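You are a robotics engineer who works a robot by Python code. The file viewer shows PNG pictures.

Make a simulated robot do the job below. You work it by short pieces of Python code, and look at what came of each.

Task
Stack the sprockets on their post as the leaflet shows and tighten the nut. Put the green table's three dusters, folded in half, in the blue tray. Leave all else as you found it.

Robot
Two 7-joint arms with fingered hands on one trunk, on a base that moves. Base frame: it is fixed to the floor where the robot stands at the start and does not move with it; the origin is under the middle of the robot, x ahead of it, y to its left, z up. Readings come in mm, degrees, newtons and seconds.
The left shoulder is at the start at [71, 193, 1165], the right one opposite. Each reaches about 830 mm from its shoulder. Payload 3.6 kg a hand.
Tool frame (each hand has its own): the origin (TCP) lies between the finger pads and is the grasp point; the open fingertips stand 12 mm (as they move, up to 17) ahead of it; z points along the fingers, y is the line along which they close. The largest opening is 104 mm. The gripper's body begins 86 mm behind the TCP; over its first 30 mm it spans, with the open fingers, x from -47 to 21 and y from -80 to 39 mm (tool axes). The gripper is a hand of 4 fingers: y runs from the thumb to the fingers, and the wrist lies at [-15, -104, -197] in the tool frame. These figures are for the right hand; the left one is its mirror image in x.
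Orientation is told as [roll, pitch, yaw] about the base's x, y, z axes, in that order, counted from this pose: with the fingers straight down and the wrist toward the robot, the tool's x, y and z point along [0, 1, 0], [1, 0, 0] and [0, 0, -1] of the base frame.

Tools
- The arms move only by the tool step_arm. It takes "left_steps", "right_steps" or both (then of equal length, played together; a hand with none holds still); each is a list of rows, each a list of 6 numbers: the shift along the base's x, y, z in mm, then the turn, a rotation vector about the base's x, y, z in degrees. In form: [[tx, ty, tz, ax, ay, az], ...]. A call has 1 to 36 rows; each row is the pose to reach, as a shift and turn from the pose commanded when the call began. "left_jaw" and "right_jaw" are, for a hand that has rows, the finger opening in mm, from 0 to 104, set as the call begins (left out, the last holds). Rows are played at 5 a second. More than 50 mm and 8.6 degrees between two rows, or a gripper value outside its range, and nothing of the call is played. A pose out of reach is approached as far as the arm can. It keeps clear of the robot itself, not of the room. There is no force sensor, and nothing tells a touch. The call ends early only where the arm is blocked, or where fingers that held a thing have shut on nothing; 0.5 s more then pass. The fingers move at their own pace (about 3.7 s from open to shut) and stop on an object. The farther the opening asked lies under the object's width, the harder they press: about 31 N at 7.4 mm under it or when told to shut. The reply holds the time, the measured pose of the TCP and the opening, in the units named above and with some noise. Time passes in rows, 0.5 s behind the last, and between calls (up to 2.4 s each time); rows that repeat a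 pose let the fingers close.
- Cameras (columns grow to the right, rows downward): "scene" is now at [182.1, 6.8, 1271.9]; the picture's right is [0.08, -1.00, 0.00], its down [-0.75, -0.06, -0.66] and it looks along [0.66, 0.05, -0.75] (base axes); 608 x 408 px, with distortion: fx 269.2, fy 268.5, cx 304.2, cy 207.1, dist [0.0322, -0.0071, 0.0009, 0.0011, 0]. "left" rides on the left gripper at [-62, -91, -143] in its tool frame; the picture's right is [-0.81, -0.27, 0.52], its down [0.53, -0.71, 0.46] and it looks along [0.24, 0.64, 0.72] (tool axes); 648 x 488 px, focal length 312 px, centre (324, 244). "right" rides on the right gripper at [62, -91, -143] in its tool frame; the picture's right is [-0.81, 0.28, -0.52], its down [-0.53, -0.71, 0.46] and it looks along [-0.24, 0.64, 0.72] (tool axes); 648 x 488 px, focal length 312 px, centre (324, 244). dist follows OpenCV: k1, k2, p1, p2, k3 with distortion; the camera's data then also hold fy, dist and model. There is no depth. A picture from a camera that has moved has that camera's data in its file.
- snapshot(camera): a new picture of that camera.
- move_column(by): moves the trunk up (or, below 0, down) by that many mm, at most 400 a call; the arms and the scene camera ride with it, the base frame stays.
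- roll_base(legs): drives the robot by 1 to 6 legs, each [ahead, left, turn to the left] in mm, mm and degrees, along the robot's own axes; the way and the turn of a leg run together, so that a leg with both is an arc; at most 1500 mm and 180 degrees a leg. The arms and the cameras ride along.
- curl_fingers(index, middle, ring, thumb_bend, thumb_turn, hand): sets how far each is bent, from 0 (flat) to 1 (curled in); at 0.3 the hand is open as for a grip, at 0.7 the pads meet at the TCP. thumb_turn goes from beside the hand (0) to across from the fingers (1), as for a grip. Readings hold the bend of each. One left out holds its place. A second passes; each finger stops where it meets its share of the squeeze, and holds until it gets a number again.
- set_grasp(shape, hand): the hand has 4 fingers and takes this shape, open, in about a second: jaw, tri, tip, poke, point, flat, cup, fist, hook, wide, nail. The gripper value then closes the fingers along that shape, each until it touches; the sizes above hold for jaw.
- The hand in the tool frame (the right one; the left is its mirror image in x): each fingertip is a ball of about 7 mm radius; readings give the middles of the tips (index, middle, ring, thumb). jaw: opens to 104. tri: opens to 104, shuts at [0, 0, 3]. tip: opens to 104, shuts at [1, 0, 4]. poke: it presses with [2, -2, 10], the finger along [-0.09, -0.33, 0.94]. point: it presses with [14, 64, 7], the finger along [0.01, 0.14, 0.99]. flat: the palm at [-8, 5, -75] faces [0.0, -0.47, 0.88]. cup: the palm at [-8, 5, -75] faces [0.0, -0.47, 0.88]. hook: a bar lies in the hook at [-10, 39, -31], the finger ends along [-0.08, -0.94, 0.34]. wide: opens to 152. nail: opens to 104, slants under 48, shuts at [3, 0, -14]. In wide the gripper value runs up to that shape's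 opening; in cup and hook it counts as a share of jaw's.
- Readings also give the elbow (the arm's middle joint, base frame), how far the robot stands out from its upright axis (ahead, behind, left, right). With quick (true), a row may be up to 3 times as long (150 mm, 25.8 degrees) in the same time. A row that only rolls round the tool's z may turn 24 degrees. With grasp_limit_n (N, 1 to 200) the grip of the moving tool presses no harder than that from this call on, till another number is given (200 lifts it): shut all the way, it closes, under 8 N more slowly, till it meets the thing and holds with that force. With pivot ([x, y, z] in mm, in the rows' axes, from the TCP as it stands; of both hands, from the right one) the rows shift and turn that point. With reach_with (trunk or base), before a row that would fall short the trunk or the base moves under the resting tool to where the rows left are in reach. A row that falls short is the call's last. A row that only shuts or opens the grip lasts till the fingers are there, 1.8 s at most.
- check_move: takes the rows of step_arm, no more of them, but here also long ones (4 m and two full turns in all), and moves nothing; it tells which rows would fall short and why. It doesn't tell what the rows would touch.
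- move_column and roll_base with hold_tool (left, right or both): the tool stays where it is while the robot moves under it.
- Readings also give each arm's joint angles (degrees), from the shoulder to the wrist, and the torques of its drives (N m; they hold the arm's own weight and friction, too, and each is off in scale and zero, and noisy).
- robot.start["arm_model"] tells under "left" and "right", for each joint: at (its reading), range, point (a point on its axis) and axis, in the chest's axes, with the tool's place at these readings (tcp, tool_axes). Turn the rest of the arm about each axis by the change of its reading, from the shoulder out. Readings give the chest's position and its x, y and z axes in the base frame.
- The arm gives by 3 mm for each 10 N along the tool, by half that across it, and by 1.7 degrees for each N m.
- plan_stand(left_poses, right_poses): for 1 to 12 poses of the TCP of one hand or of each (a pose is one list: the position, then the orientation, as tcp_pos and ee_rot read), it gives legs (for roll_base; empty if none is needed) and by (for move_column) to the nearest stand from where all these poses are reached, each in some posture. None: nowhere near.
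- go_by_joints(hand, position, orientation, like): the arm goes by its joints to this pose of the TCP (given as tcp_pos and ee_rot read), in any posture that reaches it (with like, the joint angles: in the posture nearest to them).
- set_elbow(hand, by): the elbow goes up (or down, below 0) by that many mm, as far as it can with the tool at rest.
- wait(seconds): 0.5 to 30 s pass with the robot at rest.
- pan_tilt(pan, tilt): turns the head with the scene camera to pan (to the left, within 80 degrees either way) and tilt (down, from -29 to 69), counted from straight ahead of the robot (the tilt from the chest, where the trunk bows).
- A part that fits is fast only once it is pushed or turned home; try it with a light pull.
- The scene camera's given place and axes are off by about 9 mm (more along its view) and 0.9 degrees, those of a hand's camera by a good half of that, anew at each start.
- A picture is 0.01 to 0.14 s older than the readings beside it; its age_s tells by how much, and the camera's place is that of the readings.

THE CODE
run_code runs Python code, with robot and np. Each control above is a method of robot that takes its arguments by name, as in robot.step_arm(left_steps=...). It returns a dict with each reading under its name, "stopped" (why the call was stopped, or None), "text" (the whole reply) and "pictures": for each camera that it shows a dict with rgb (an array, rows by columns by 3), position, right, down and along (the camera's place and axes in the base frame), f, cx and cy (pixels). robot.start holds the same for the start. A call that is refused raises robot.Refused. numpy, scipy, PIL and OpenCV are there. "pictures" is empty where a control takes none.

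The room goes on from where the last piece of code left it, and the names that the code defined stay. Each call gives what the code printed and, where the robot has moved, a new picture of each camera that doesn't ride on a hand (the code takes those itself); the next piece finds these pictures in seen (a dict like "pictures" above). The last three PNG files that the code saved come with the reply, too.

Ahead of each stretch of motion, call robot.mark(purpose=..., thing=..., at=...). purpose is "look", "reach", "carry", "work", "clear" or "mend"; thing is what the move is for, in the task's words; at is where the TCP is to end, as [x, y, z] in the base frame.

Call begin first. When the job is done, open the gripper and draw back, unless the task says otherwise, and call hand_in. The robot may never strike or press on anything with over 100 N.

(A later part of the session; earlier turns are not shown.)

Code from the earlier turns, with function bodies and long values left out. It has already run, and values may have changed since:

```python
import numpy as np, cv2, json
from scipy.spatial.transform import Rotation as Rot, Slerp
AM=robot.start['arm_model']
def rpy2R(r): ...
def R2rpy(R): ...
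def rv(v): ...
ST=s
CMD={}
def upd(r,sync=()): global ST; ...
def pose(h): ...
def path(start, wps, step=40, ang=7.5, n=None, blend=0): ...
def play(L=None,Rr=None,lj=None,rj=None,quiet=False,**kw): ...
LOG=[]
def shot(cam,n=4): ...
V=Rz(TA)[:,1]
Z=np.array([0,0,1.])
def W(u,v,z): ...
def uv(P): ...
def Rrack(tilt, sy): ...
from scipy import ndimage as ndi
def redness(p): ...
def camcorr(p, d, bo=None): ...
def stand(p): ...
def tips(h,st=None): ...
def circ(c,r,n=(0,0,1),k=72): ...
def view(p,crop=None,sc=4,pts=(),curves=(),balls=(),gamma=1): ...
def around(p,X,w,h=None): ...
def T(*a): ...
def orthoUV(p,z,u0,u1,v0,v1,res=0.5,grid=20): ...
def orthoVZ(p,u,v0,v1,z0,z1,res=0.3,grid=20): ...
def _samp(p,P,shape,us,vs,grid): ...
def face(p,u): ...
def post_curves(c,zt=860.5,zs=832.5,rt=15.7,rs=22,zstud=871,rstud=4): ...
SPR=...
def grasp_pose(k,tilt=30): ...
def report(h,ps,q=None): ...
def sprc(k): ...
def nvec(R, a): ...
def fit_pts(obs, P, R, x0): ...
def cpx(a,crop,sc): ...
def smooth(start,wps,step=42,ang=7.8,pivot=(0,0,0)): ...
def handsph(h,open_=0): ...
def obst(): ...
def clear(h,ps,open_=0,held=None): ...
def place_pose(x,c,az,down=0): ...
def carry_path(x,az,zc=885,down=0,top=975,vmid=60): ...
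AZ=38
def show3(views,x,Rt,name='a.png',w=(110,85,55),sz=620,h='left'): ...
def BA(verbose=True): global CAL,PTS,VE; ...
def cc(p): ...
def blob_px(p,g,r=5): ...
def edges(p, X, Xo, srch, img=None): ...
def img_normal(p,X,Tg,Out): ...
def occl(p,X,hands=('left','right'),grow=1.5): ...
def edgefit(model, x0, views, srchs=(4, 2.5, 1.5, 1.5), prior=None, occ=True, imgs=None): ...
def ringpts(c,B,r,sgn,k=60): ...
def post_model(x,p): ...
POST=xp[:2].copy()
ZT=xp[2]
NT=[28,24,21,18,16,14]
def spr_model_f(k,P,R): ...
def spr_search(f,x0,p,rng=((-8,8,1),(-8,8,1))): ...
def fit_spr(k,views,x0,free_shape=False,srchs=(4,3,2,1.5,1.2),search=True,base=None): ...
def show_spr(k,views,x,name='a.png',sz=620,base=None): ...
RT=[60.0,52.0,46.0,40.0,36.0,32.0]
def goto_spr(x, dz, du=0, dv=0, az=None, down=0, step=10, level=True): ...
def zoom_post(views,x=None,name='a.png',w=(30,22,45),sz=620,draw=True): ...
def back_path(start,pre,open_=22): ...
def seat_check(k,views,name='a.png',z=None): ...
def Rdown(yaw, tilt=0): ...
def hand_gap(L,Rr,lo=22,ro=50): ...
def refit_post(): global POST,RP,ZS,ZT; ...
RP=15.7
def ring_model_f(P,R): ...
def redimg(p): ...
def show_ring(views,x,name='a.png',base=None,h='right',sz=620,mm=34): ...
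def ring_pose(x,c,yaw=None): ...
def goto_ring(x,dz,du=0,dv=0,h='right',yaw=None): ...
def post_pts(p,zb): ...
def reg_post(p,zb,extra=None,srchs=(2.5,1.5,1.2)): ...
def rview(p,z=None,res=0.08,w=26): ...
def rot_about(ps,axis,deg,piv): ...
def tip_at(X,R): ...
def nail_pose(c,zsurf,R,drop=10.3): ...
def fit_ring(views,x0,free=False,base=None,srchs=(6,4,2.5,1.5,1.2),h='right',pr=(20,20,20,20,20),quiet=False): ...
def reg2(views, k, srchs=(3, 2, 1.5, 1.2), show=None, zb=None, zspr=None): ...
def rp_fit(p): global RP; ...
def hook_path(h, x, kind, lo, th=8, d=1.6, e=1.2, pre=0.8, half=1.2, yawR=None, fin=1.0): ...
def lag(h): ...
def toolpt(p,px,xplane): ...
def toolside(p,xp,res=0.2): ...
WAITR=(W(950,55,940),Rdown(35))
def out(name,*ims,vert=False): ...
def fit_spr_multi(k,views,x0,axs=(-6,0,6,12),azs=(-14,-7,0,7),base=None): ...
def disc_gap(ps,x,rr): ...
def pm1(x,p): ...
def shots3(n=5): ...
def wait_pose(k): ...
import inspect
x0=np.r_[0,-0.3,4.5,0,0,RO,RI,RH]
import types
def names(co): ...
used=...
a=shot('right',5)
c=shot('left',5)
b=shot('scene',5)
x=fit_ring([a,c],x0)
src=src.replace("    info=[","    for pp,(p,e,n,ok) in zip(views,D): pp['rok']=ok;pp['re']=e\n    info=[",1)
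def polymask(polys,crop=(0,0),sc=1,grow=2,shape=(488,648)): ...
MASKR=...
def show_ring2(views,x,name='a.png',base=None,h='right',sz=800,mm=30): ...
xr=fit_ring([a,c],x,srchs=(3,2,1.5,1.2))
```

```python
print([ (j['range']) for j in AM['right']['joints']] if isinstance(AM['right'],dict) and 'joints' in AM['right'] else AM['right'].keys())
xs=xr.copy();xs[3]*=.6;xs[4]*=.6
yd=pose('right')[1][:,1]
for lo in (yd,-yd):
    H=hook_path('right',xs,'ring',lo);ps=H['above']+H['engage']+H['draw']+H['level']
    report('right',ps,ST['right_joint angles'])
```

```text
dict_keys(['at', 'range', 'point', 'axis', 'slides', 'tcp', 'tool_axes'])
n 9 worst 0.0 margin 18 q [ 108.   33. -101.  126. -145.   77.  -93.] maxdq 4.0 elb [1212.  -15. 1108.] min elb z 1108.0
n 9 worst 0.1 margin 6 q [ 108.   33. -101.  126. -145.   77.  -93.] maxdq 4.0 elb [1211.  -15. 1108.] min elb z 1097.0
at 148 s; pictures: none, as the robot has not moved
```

```python
H=hook_path('right',xs,'ring',yd);ps=H['above']+H['engage']+H['draw']+H['level']
robot.mark(purpose='carry',thing='spacer',at=ps[-1][0].round(1).tolist())
lag('right')
play(Rr=ps)
lag('right');print(np.array(ST['right_fingertips']))
a=shot('right',5);c=shot('left',5);a['mask']=MASKR
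reg2([a,c],1)
x2=fit_ring([a,c],xr,srchs=(3,2,1.5,1.2));show_ring2([a,c],x2)
```

```text
lag uvz [ 0.7 -0.4 -0.4]
t 150.4 stopped None base [899.9, -566.1, 96.8] chest [895.1, -510.2, 1174.3]
right [856.9, -120.7, 864.3] [0.9, -1.0, 111.9] w 35.1 q [107.2, 33.2, -100.3, 126.0, -145.7, 77.0, -92.9] elb [1198.0, -184.0, 1106.0]
lag uvz [-0.2 -0.2  0.3]
[[  7.9  23.7   3.6]
 [ -8.2  23.    4.7]
 [-24.8  -5.  -64.8]
 [ -1.  -26.1   3.5]]
right shift [-0.13 -0.03] teeth 33 0.23 post 21 0.60
left shift [-0.81  0.01] teeth 23 0.58 post 31 0.20
sprocket [ 0.01 -0.02 -0.55]
x [-1.69 -0.03  3.27 -0.98 -6.23 20.75 16.14  2.41  0.03  0.09] [(67, 0.28), (99, 0.3)] 
 centre-post [ 0.06  0.01 -0.22] tilt(u,v) [-3.63 -4.36]
at 150 s; pictures: scene, a.png
```

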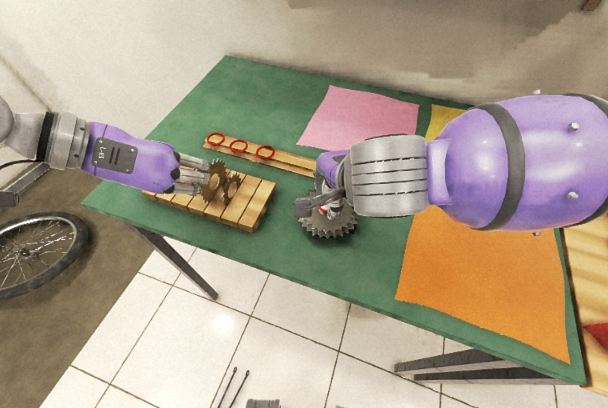

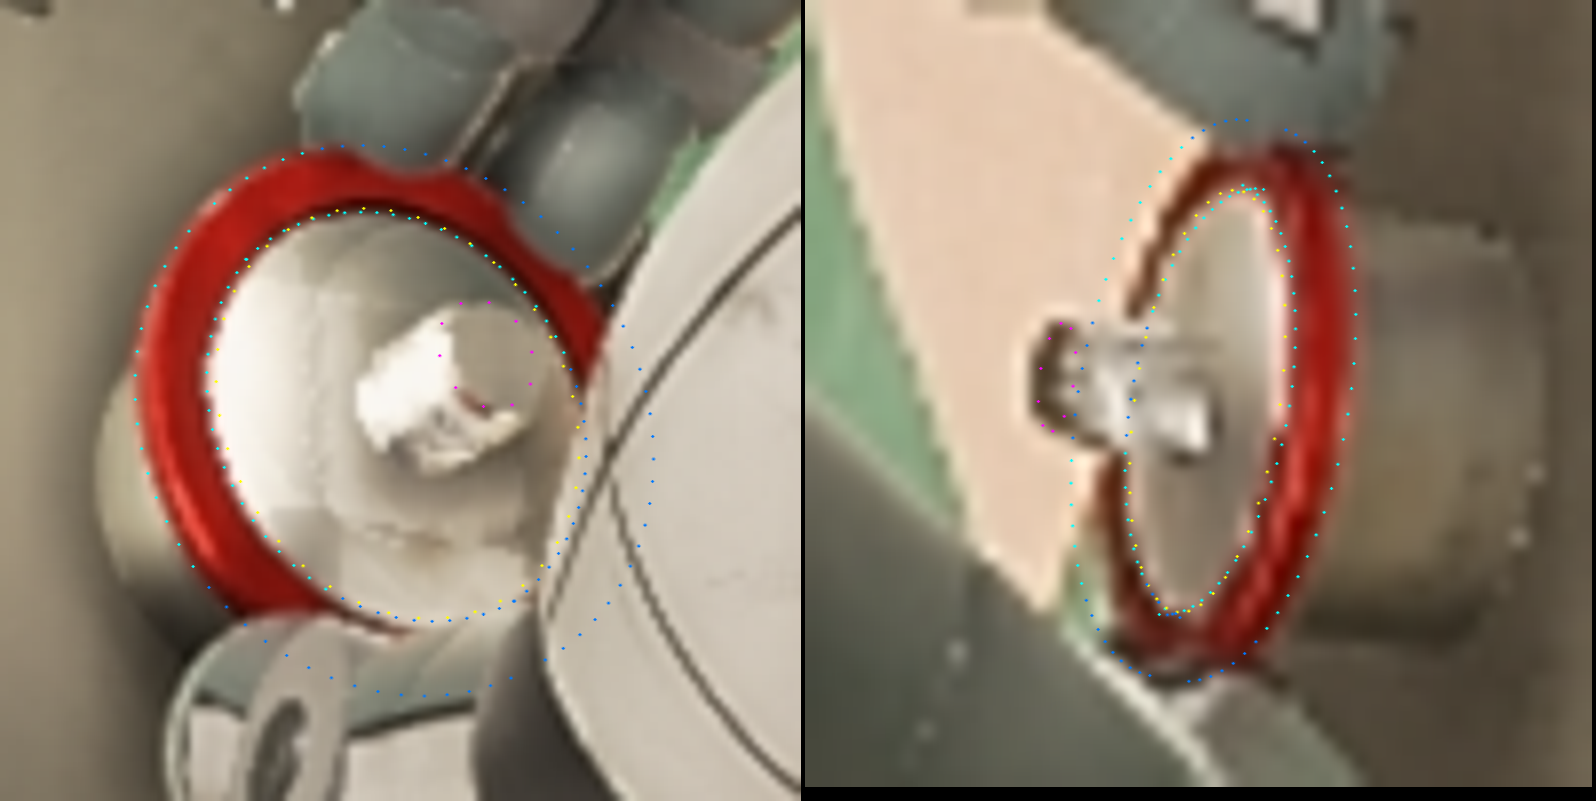

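```python
src2=src.replace("            s_=np.arange","            if OUTER: use[72:]=False\n            s_=np.arange",1).replace('def fit_ring(','def fit_ringO(').replace('if OUTER','if True')
open('fr3.py','w').write(src2);exec(compile(src2,'fr3.py','exec'))
x3=x2.copy();x3[3:5]=[0,-2];x3[2]=4
x3=fit_ringO([a,c],x3,srchs=(3,2,1.5,1.2));show_ring2([a,c],x3,'b.png')
zoom_post([a,c],w=(48,30),sz=900,draw=False)
```

```text
x [-1.79  0.72  4.58 -0.62 -2.07 20.75 16.14  2.41  0.22  0.21] [(22, 0.18), (39, 0.09)] 
 centre-post [-0.25  0.72 -1.51] tilt(u,v) [-0.21 -1.98]
at 150 s; pictures: b.png, a.png
```

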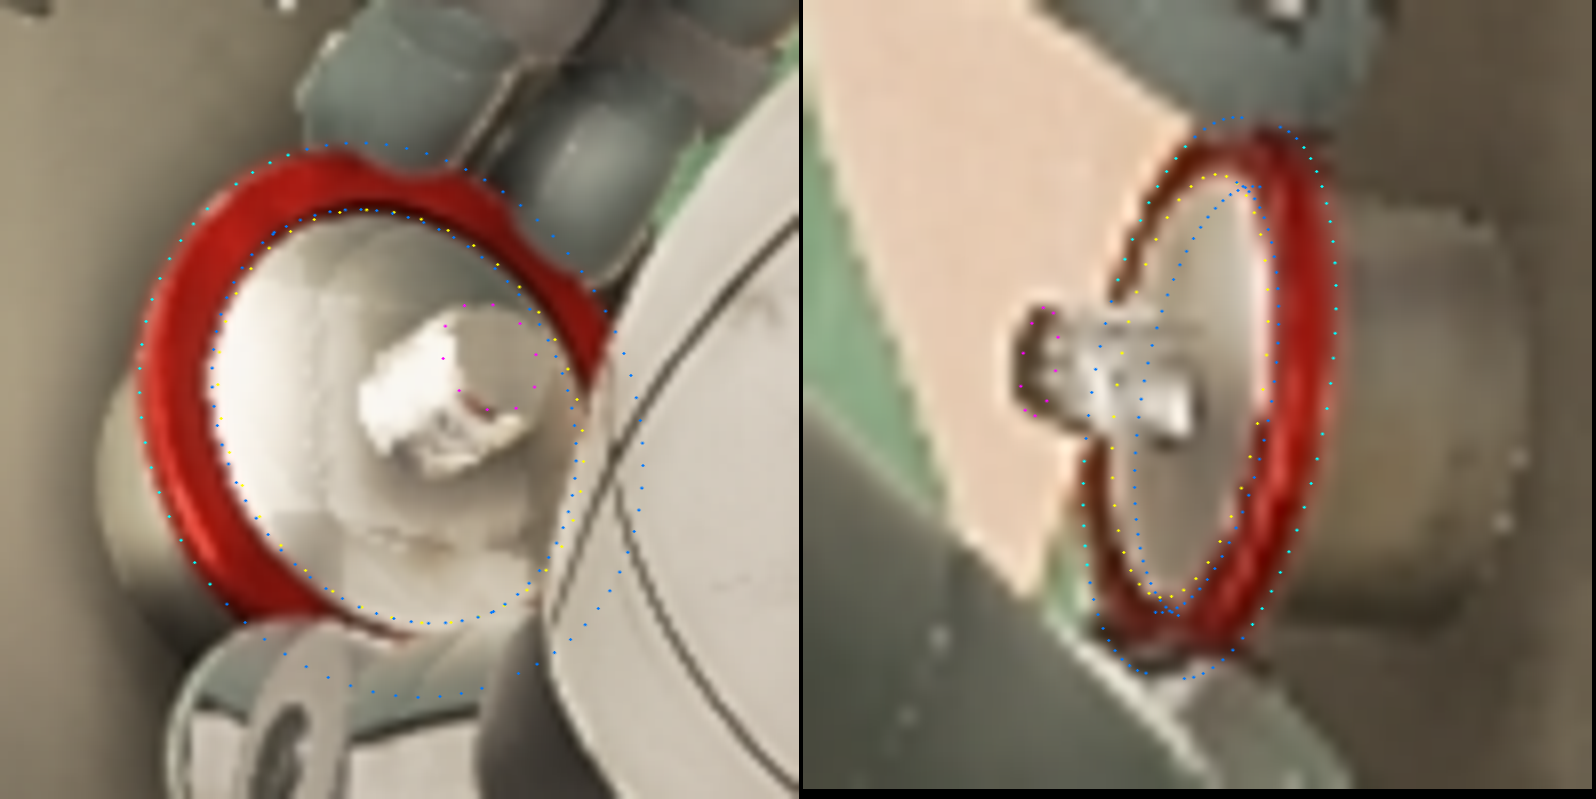

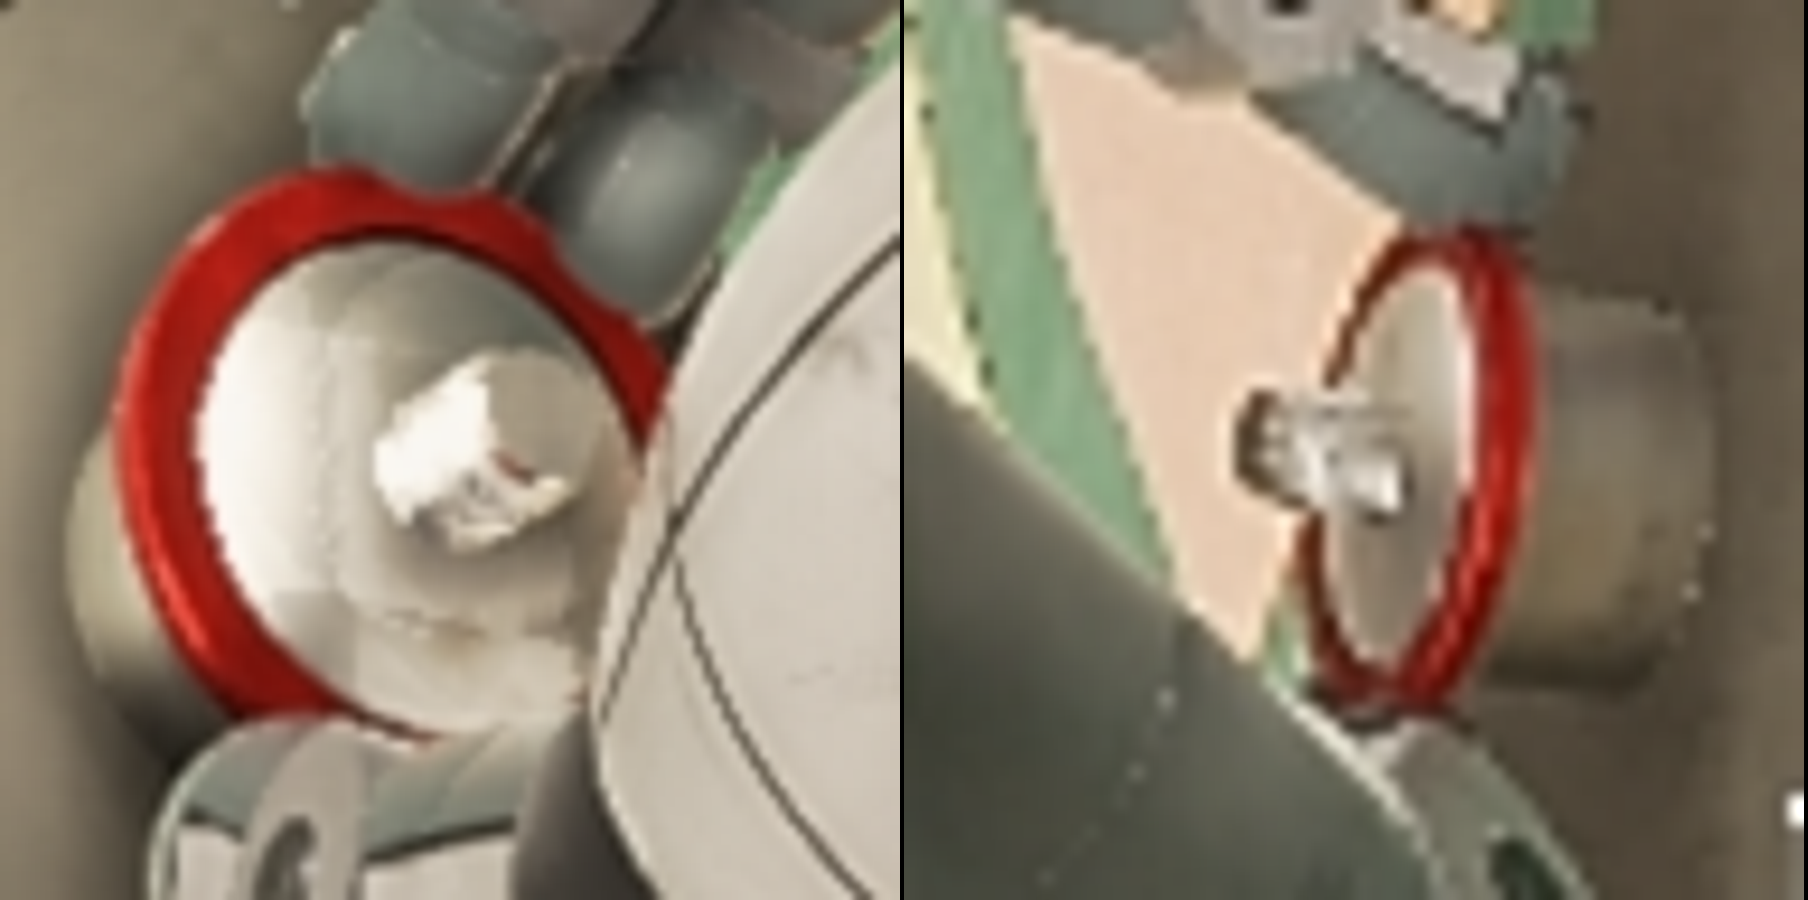

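```python
Pc,Rc_=CMD['right'];Pd=Pc-Z*8.5+V*0.1
robot.mark(purpose='reach',thing='sprocket 3',at=grasp_pose(2,35)[0].round(1).tolist())
upd(robot.set_grasp(shape='tri',hand='left'))
robot.mark(purpose='carry',thing='spacer',at=Pd.round(1).tolist())
ps=path(CMD['right'],[(Pd,Rc_,3)])
play(L=[CMD['left']],Rr=ps,lj=20)
e=lag('right');print(np.array(ST['right_fingertips']))
a=shot('right',3);c=shot('left',3)
zoom_post([a,c],w=(60,40),sz=700,draw=False)
```

```text
t 152.5 stopped None base [899.9, -566.1, 96.8] chest [895.0, -510.1, 1174.3]
left [628.7, -156.5, 915.8] [35.0, 0.2, -8.0] w 34.3 q [62.6, 82.9, -46.3, 122.1, 111.8, -43.3, -95.7] elb [391.0, -502.0, 1127.0]
right [857.1, -120.9, 856.1] [0.9, -0.9, 111.9] w 34.3 q [106.3, 33.1, -100.9, 125.4, -146.9, 76.5, -92.7] elb [1198.0, -185.0, 1101.0]
lag uvz [-0.  -0.5  0.6]
[[  7.9  23.7   3.6]
 [ -9.7  24.4   4.4]
 [-24.8  -5.  -64.8]
 [  0.5 -24.6   2.9]]
at 153 s; pictures: scene, a.png
```

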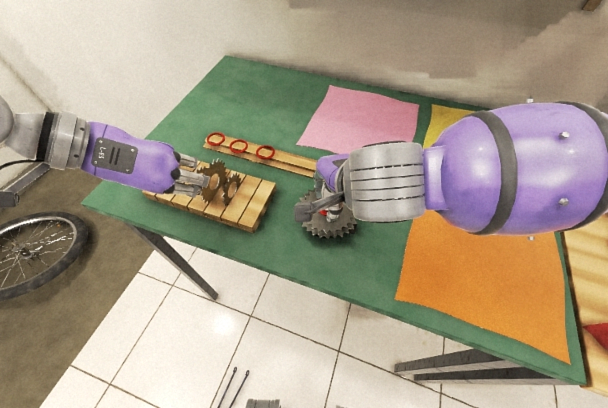

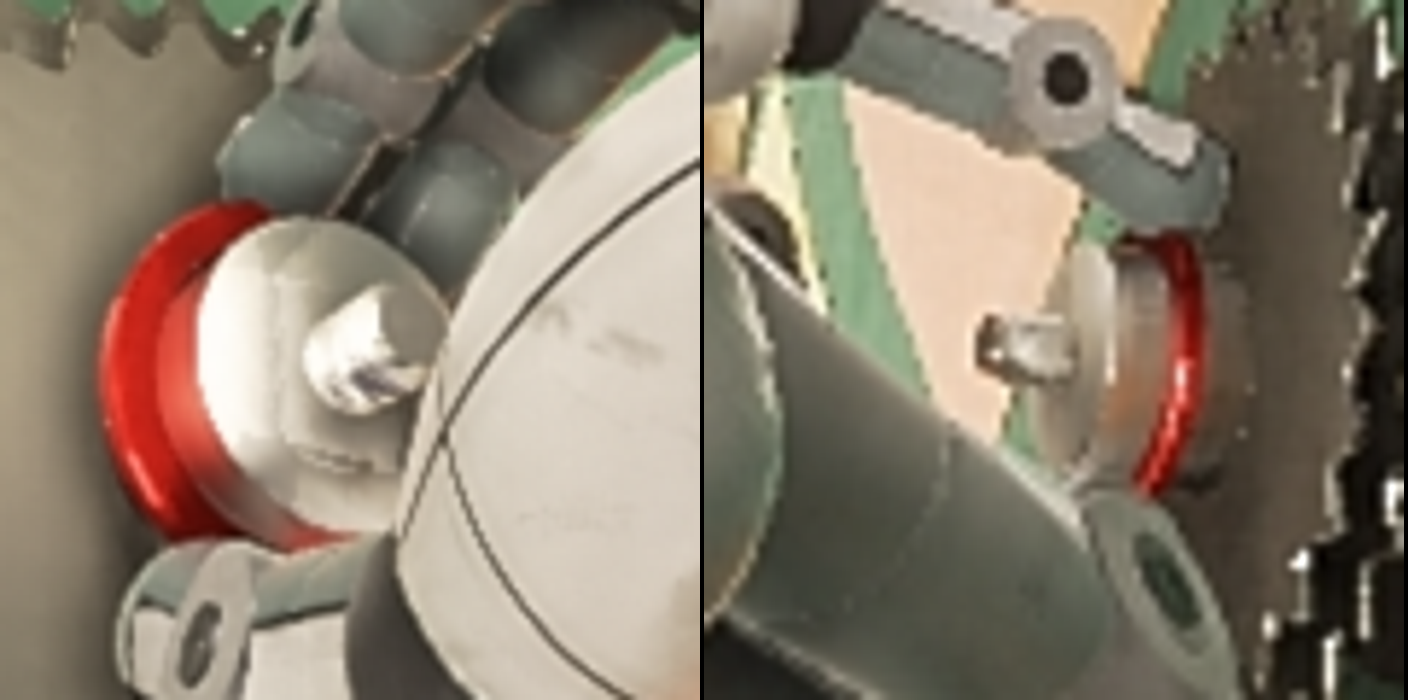

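```python
robot.mark(purpose='clear',thing='spacer',at=WAITR[0].round(1).tolist())
play(Rr=[CMD['right']],rj=46,quiet=True)
Pc,Rc_=CMD['right']
ps=smooth(CMD['right'],[(Pc+Z*32,Rc_),(W(895,20,925),Rdown(32)),WAITR],step=36)
play(Rr=ps,rj=104)
a,b,c=shots3(4)
zoom_post([a,b,c],w=(60,40,40),sz=620,draw=False)
print(np.array(ST['left_fingertips']),np.array(ST['right_fingertips']))
print(SPR[2])
```

```text
t 155.8 stopped None base [899.9, -566.1, 96.8] chest [895.1, -510.0, 1174.1]
right [948.5, -77.8, 940.4] [0.3, -0.1, 117.1] w 95.5 q [118.1, 53.2, -95.4, 128.0, -126.1, 65.8, -116.9] elb [1290.0, -234.0, 1161.0]
[[ -9.3  16.7   3.3]
 [ 10.1  17.7   4. ]
 [ 24.8  -7.1 -54.3]
 [ -0.3 -18.1   3.8]] [[  9.2  58.1   3.7]
 [ -8.9  59.5   4.5]
 [-24.5  -7.2 -56.7]
 [ -0.6 -59.5   0.6]]
{'u': 644.1999999999999, 'v': -17.700000000000003, 'z': 848.5, 'R': 45.5, 'rc': 30}
at 156 s; pictures: scene, a.png
```

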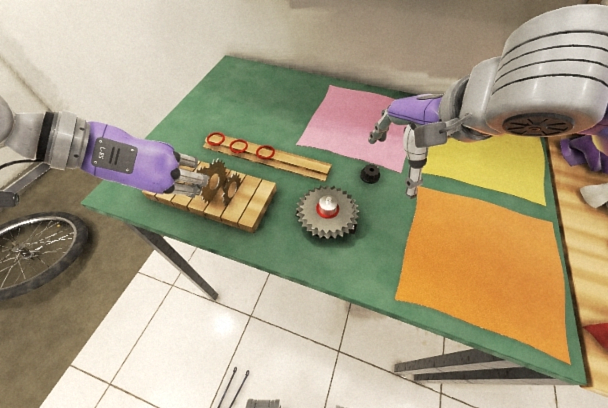

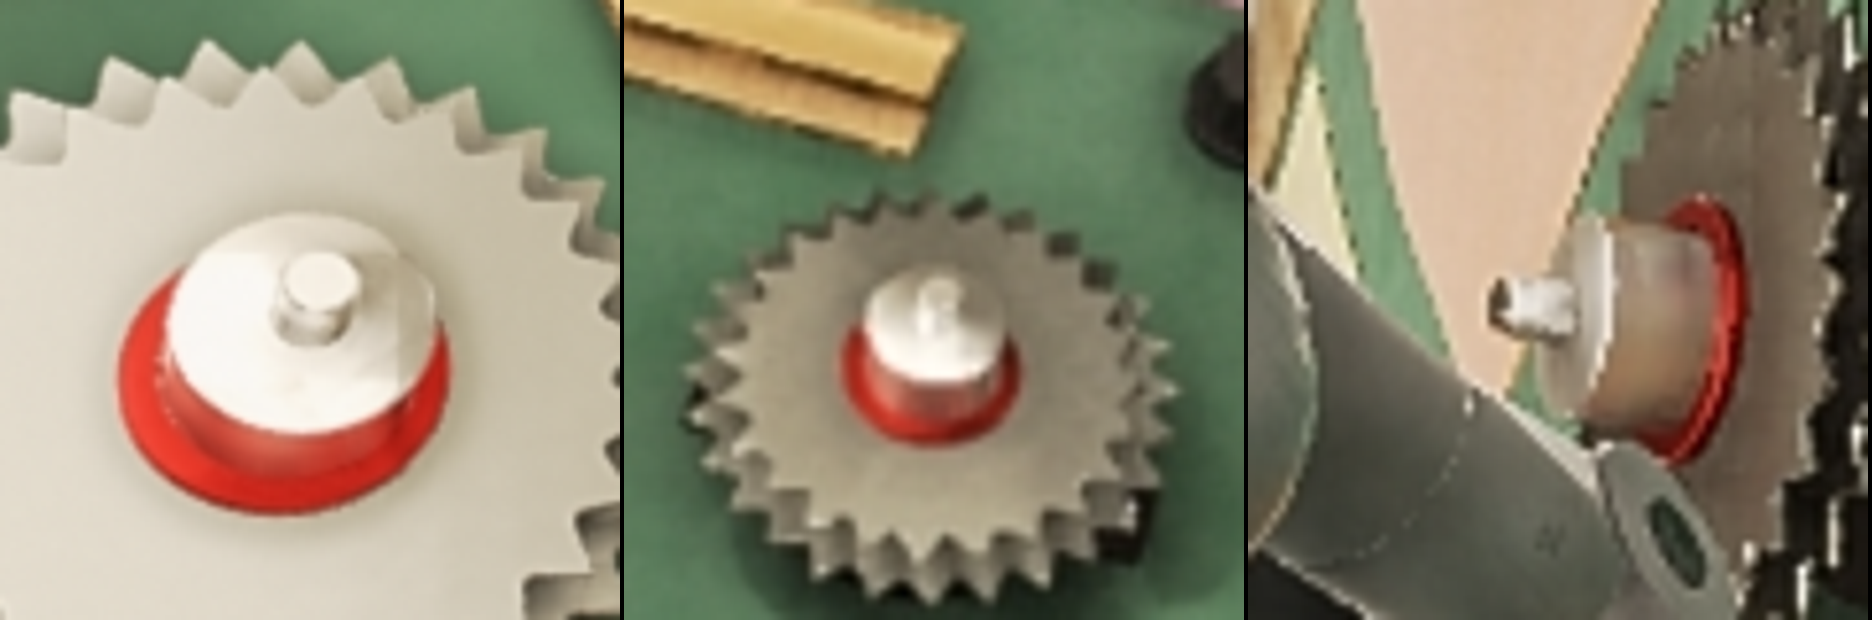

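```python
reg2([a,b,c],1)
bs=(W(*POST,ZT-18.3),Rdown(0))
xq=fit_ringO([a,b,c],np.r_[0,0,0,0,0],base=bs,srchs=(3,2,1.5));show_ring2([a,b,c],xq,'b.png',base=bs,sz=600)
Pg,Rg,ct=grasp_pose(2,35)
for p in (a,b,c): p['ve']=np.zeros(6)
xs3=fit_spr(2,[c,b],np.r_[ct,0,0,0,RT[2],8.54,16.19],base=(Pg,Rg));show_spr(2,[c,b,a],xs3,base=(Pg,Rg))
print(uv(Pg+Rg@xs3[:3]))
```

```text
right shift [-0.35  0.59] teeth 95 0.18 post 36 0.26
scene shift [-0.41  0.24] teeth 83 0.10 post 41 0.29
left shift [-0.42 -0.04] teeth 36 0.33 post 72 0.39
sprocket [0.27 0.04 0.69]
x [-0.26 -0.41  0.41  0.85 -0.47 20.75 16.14  2.41  0.24  0.16  0.07] [(49, 0.06), (49, 0.09), (52, 0.17)] 
 centre-post [  0.26  -0.41 -18.71] tilt(u,v) [-0.47  0.85]
x [ 2.58  0.   31.83 -0.36  0.55 14.38 45.99  8.54 16.19] [(79, 0.15), (91, 0.24)] 
 centre-post [-222.51  -19.16  -11.3 ] tilt(u,v) deg [-57.29   0.66]
[644.2 -18.6 849.9]
at 156 s; pictures: b.png, a.png
```

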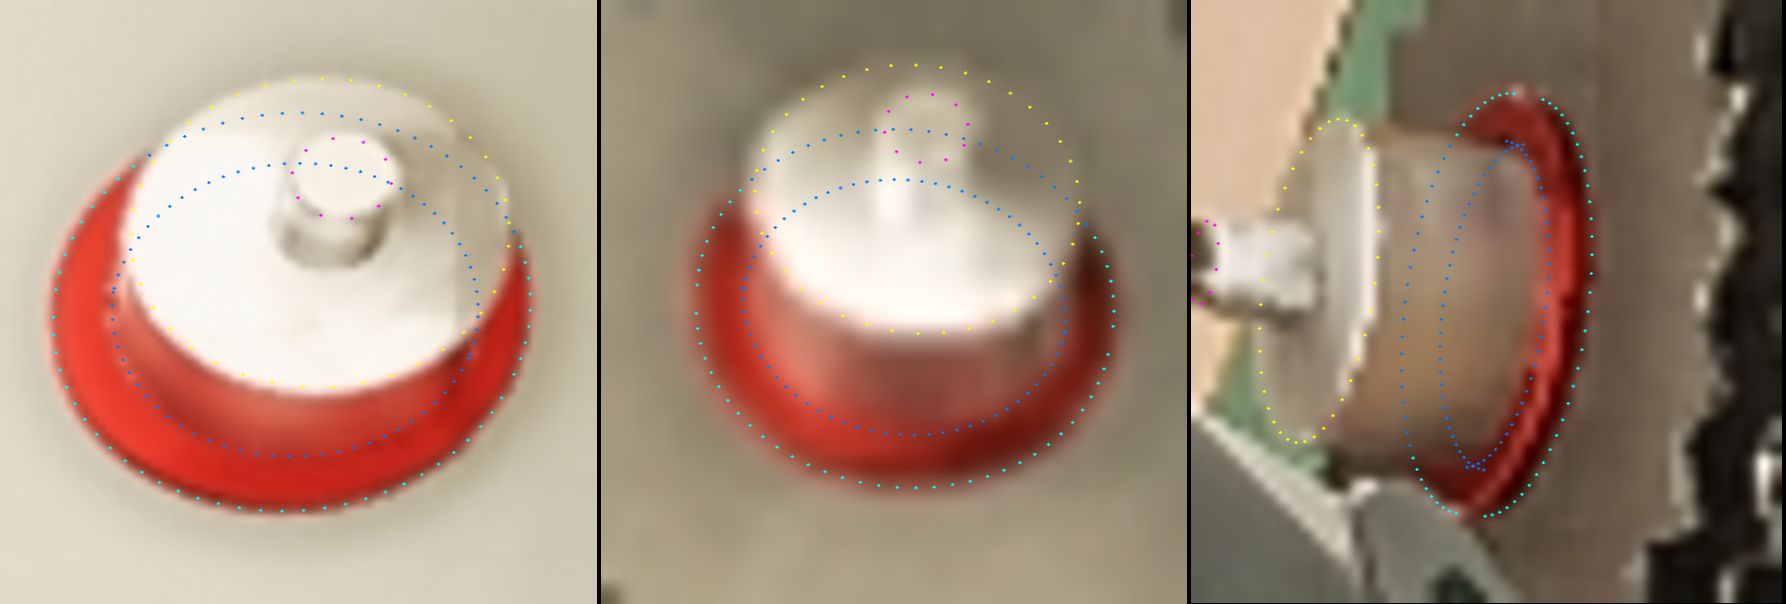

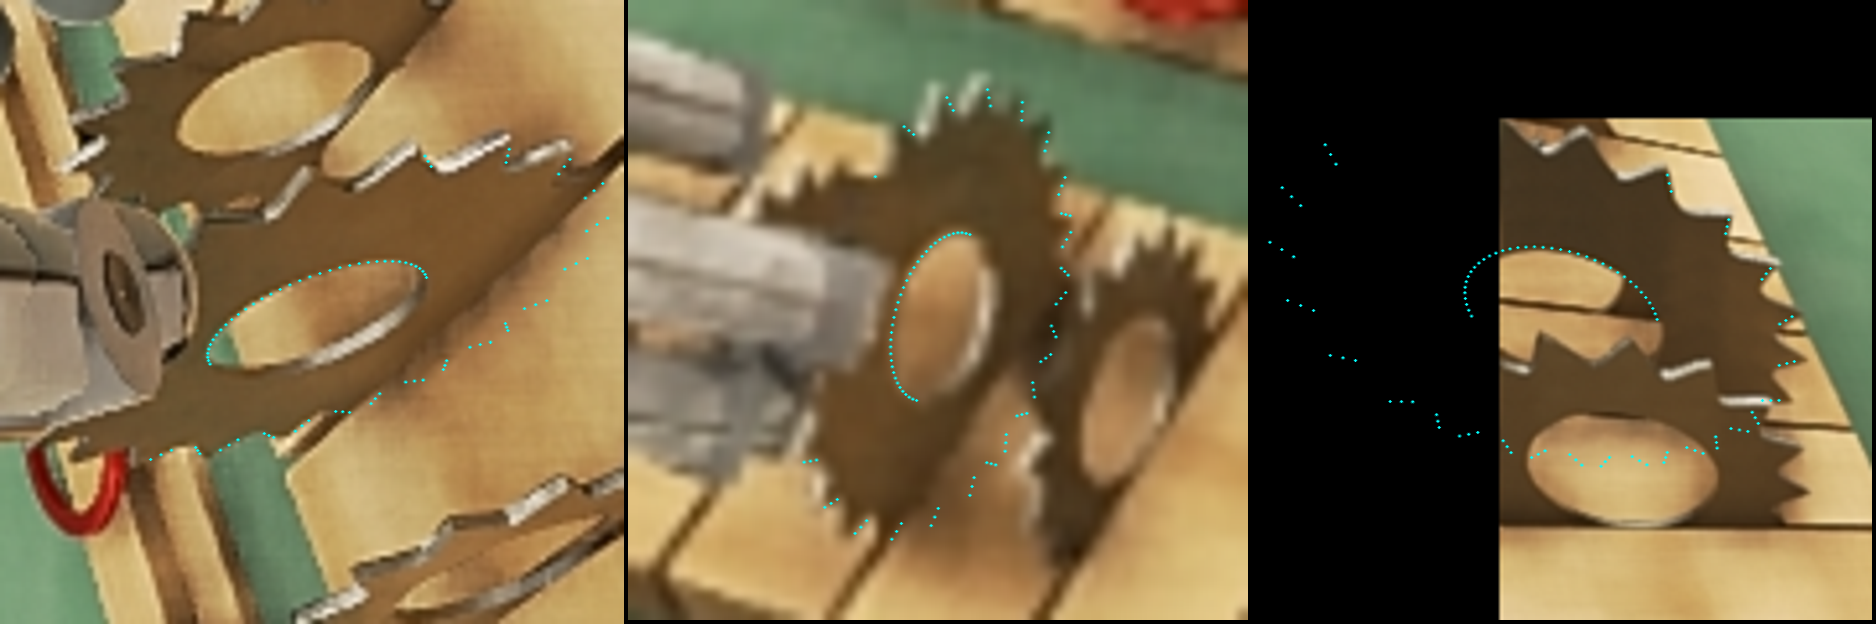

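```python
def grasp_pose(k,tilt=35):
    s_=SPR[k];R=Rrack(tilt,1);ct=np.array([0.3,0,3.5+s_['rc']])
    return W(s_['u'],s_['v'],s_['z'])-R@ct,R,ct
SPR[2].update(u=644.2,v=-18.4,z=849.5)
Pg,Rg,ct=grasp_pose(2)
INRACK=[3,4,5]
ps=path(CMD['left'],[(Pg-Rg[:,2]*18,Rg,18),(Pg,Rg,10)])
clear('left',ps,20);report('left',ps)
robot.mark(purpose='reach',thing='sprocket 3',at=Pg.round(1).tolist())
play(L=ps,quiet=True)
play(L=[CMD['left']]*2,lj=0,grasp_limit_n=200)
lag('left');print(np.array(ST['left_fingertips']))
b=shot('scene',3);c=shot('left',3)
xs3=fit_spr(2,[c,b],np.r_[ct,0,0,14.4,RT[2],8.54,16.19]);show_spr(2,[c,b],xs3)
```

```text
clear hand-rack 12 hand-table 63 hand-post 178 | disc-rack 999 disc-post 999
n 4 worst 0.0 margin 24 q [ 63.  74. -49. 114. 107. -44. -97.] maxdq 3.0 elb [ 463. -415. 1088.] min elb z 1088.0
t 159.3 stopped None base [899.9, -566.1, 96.8] chest [895.0, -510.0, 1174.1]
left [632.5, -127.2, 876.7] [35.0, 0.2, -8.1] w 0.0 q [62.3, 74.1, -48.1, 114.5, 106.5, -44.7, -97.0] elb [401.0, -475.0, 1087.0]
lag uvz [-0.1 -0.1 -0.1]
[[ -7.7   5.1   3.3]
 [  8.3   4.1   3.9]
 [ 24.7  -7.  -58. ]
 [  0.7  -6.7   1.5]]
x [ 0.25 -0.42 32.3  -1.22 -1.18 -3.6  46.    8.54 16.19] [(50, 0.15), (52, 0.28)] 
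 centre-post [-223.14  -19.77  -10.83] tilt(u,v) deg [-57.28  -0.17]
at 160 s; pictures: scene, a.png
```

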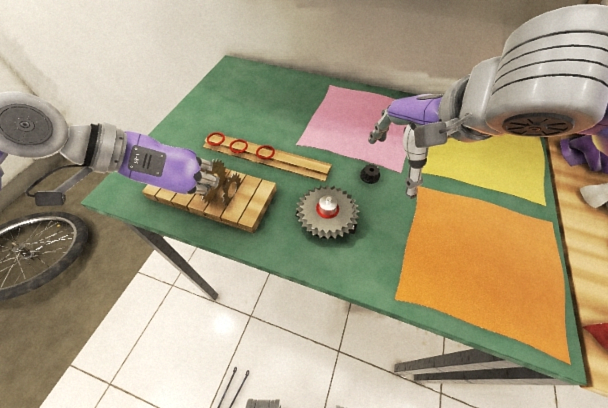

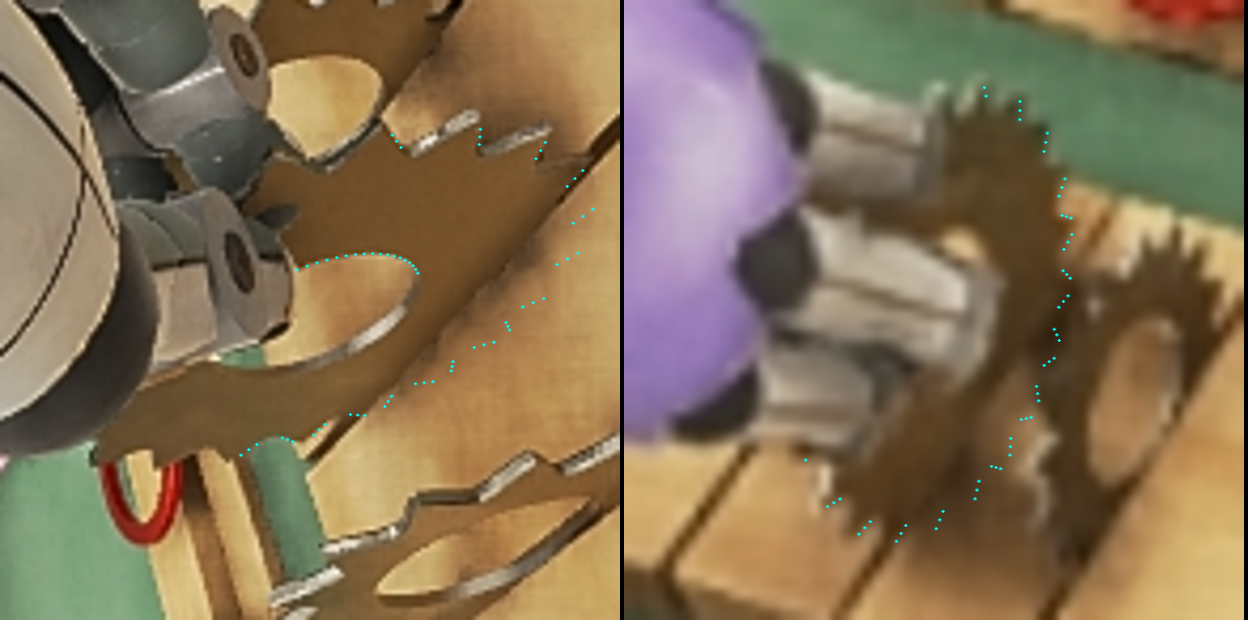

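```python
def lift_and_carry(k,xk,zc,lift=45,top=975):
    Pc,Rc_=CMD['left'];ps=path(CMD['left'],[(Pc+Z*12,Rc_,12),(Pc+Z*lift,Rc_,20)])
    sv=CMD['left'];CMD['left']=ps[-1]
    try: ps2=carry_path(xk,AZ,zc=zc,top=top)
    finally: CMD['left']=sv
    return ps,ps2
xk=xs3.copy();xk[3:5]=0
p1,p2=lift_and_carry(2,xk,ZT+24)
clear('left',p2,0,(xk,46));report('left',p1+p2);hand_gap(p2,[CMD['right']],0,104)
for P_,R_ in p2: print(uv(P_+R_@xk[:3]).round(0),end=' ')
```

```text
clear hand-rack 45 hand-table 46 hand-post 16 | disc-rack 40 disc-post 40
n 19 worst 0.0 margin 8 q [  63.   56.  -71.  135.   24.  -42. -148.] maxdq 7.0 elb [ 502. -357. 1007.] min elb z 1007.0
hand gap 95
[647. -15. 934.] [652.  -9. 956.] [662.   1. 962.] [678.  15. 967.] [697.  29. 970.] [717.  43. 973.] [737.  54. 975.] [755.  60. 975.] [773.  60. 973.] [791.  57. 967.] [809.  52. 959.] [827.  44. 948.] [842.  35. 936.] [853.  26. 923.] [861.  15. 907.] [867.   1. 885.]
at 160 s; pictures: none, as the robot has not moved
```

```python
robot.mark(purpose='carry',thing='sprocket 3',at=p2[-1][0].round(1).tolist())
play(L=p1+p2)
INRACK=[3,4,5]
print(np.array(ST['left_fingertips']));lag('left')
a,b,c=shots3(4)
xs3=fit_spr(2,[a,b,c],xs3);show_spr(2,[a,b,c],xs3)
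```

```text
t 164.0 stopped None base [899.9, -566.1, 96.8] chest [894.9, -510.2, 1174.7]
left [835.2, -143.1, 884.8] [-107.9, 89.7, 115.8] w 0.0 q [63.3, 55.7, -71.2, 134.7, 24.1, -41.6, -148.0] elb [447.0, -423.0, 1008.0]
[[ -8.7   4.5   2.9]
 [  8.8   4.2   3.4]
 [ 25.2  -4.8 -65.5]
 [ -1.1  -5.7   2.2]]
lag uvz [ 0.4 -0.7  0. ]
x [ 2.48 -0.69 32.65  1.63 -1.34 13.36 45.99  8.56 16.19] [(104, 0.11), (104, 0.11), (30, 0.45)] 
 centre-post [ 2.46 -1.95 24.31] tilt(u,v) deg [-1.89 -0.69]
at 165 s; pictures: scene, a.png
```

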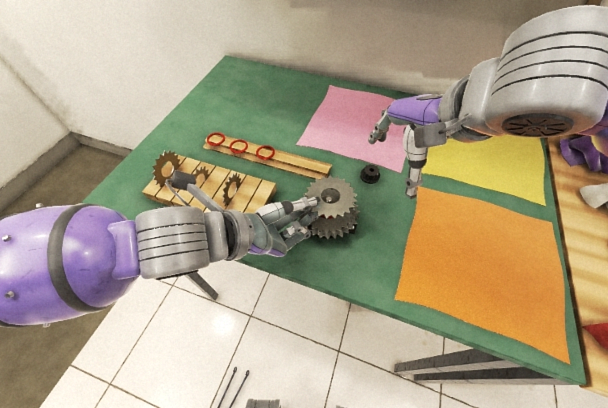

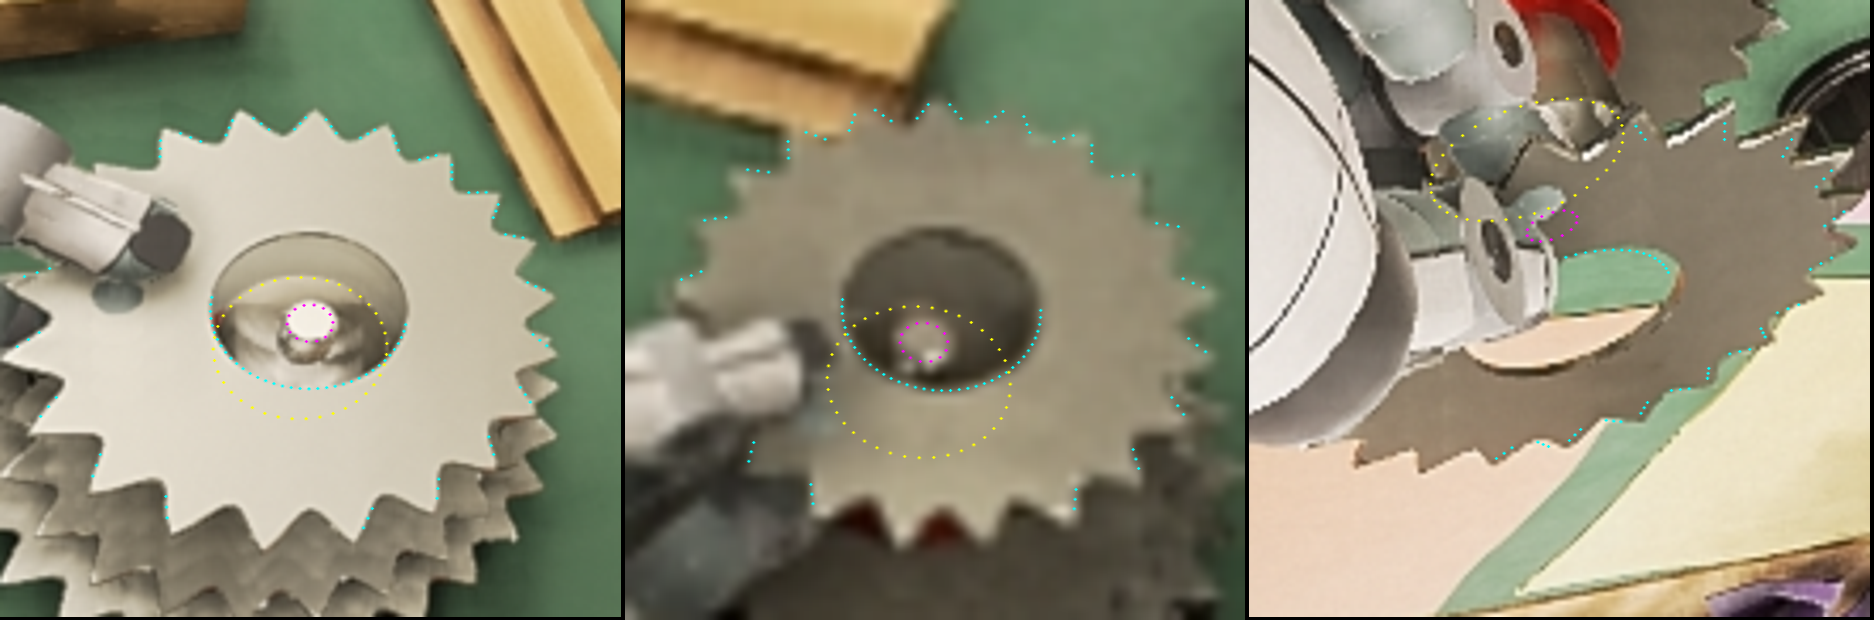

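```python
def plate_world(xk,h='left',base=None):
    P,R=base or pose(h);Rb=R@rv([xk[3],0,xk[4]]);c=P+R@xk[:3];n=-Rb[:,1];t=np.radians(xk[5]);d=Rb[:,2]*np.cos(t)+Rb[:,0]*np.sin(t)
    return c,n,d
def take_pose(k,xk,yaw0=35,zt=2.8,tx=1.5,mode='thumb'):
    c,n,d=plate_world(xk);du=uv(d);az=np.degrees(np.arctan2(du[0],du[1]));pt=360/NT[k]
    y=(180-az-pt/2) if mode=='thumb' else -az
    y=y+pt*np.round((yaw0-y)/pt)
    ax=np.cross(Z,n);Rt_=rv(ax/np.linalg.norm(ax)*np.degrees(np.arcsin(np.linalg.norm(ax))))
    R=Rt_@Rdown(y)@rv([-tx,0,0]);print('tooth az',round(az%pt,1),'yaw',round(y,1))
    return c-R@np.array([0,-0.3,zt]),R
Pt,Rt_=take_pose(2,xs3)
cw,nw,dw=plate_world(xs3)
print('tip heights over plate',[round(float((Pt+Rt_@np.array(t_)-cw)@nw),1) for t_ in ([9,48,3.7],[-9,48,4.5],[0,-48,1.5])])
ps=smooth(CMD['right'],[(W(900,22,932),Rt_),(Pt+Z*28,Rt_)],step=36);ps+=path(ps[-1],[(Pt+Z*8,Rt_,20),(Pt,Rt_,8)])
hand_gap([CMD['left']],ps,0,104);report('right',ps)
print([uv(p_[0]).round(0).tolist() for p_ in ps])
```

```text
tooth az 0.2 yaw 34.1
tip heights over plate [0.4, -0.4, 0.1]
hand gap 20
n 5 worst 0.0 margin 14 q [ 111.   34. -100.  128. -142.   78.  -98.] maxdq 7.0 elb [1213.  -13. 1126.] min elb z 1126.0
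[[921.0, 37.0, 937.0], [894.0, 18.0, 930.0], [869.0, -1.0, 916.0], [869.0, -1.0, 896.0], [869.0, -1.0, 888.0]]
at 165 s; pictures: none, as the robot has not moved
```

```python
robot.mark(purpose='reach',thing='sprocket 3',at=Pt.round(1).tolist())
play(Rr=ps)
a=shot('right',3);c=shot('left',3);b=shot('scene',3)
print(np.array(ST['right_fingertips']));T_=tips('right');print('tip heights',((T_-cw)@nw).round(1),'radial',np.linalg.norm(np.cross(T_-cw,nw),axis=1).round(1))
xs3b=fit_spr(2,[a,c],xs3,search=False);show_spr(2,[a,b,c],xs3b)
```

```text
t 166.3 stopped None base [899.9, -566.1, 96.8] chest [894.9, -510.1, 1174.4]
right [860.2, -122.5, 888.4] [-1.8, -0.8, 116.1] w 95.5 q [111.7, 33.6, -100.0, 128.0, -141.0, 77.4, -97.4] elb [1199.0, -181.0, 1127.0]
[[  9.2  58.1   3.7]
 [ -8.9  59.5   4.5]
 [-24.5  -7.2 -56.7]
 [ -0.6 -59.5   0.6]]
tip heights [ 0.5 -0.3 59.3  0.9] radial [58.9 60.2 25.8 59.5]
x [ 2.37 -0.6  33.04  2.46  2.04 10.32 45.99  8.56 16.19] [(59, 0.34), (44, 0.21)] 
 centre-post [ 2.43 -1.26 24.49] tilt(u,v) deg [ 0.15 -3.27]
at 167 s; pictures: scene, a.png
```

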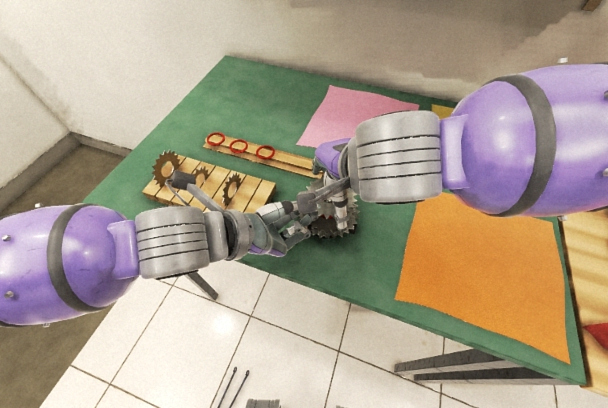

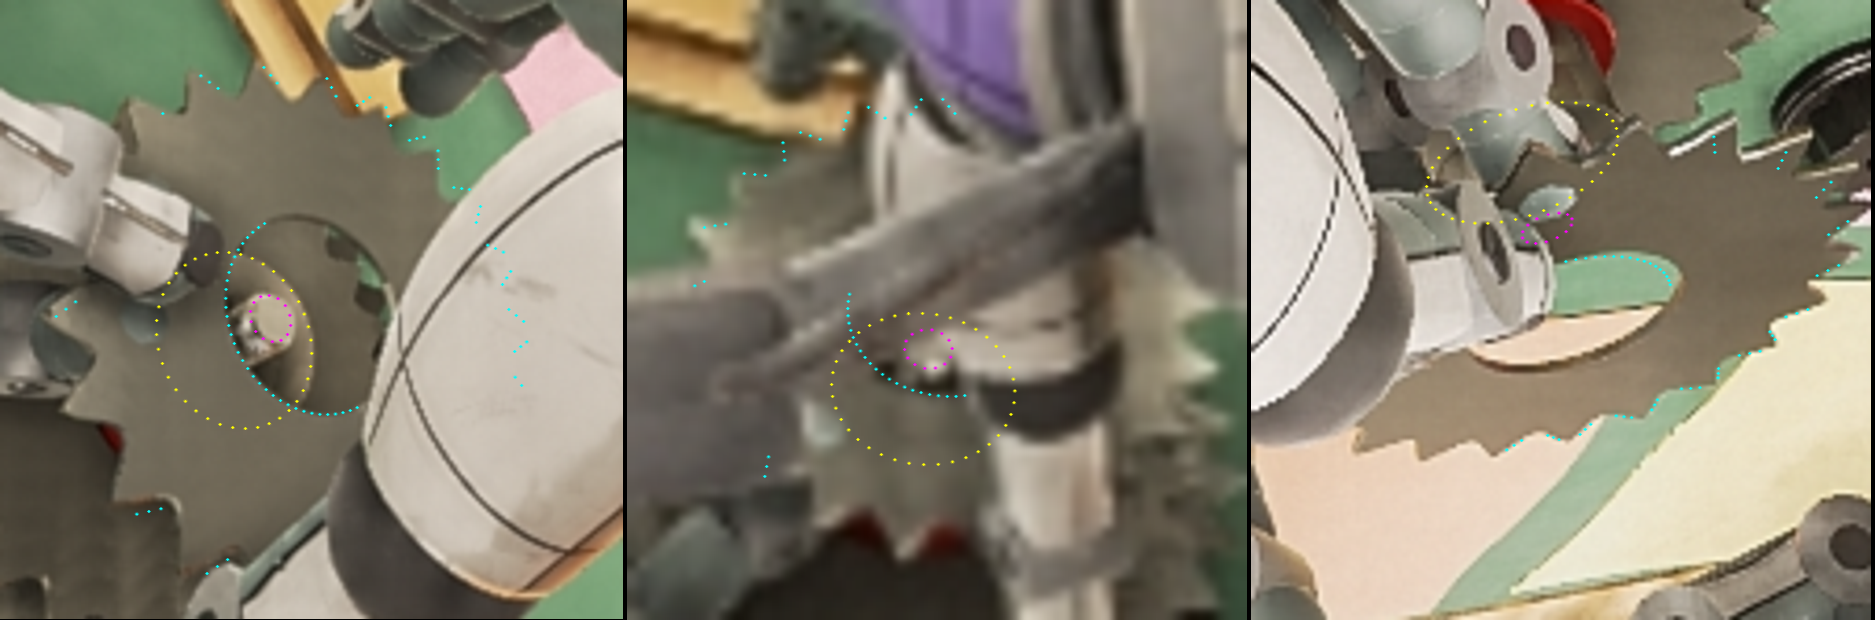

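```python
cl=[p for p in LOG if p['cam']=='left'][-2:]
print([p['t'] for p in cl])
A_=np.asarray(cl[0]['rgb'],float).mean(2);B_=np.asarray(cl[1]['rgb'],float).mean(2)
mix=dict(cl[0]);mix['rgb']=np.dstack([A_,B_,B_])
q=cc(cl[1]);cr=around(q,cw,95)
out('a.png',view(mix,cr,4.5))
xs3c=fit_spr(2,[c,a],xs3,search=True);
P_,R_=pose('left');f_=spr_model_f(2,P_,R_);qa=cc(a)
X_,_,_,us=f_(xs3,qa)
out('b.png',view(qa,around(qa,cw,110),4.2,curves=[X_[us]]))
```

```text
[164.0, 166.3]
x [ 1.57 -0.78 33.74  1.79  1.68 11.83 46.01  8.55 17.2 ] [(58, 0.15), (42, 0.21)] 
 centre-post [ 2.24 -0.2  24.66] tilt(u,v) deg [ 0.29 -2.52]
at 167 s; pictures: a.png, b.png
```

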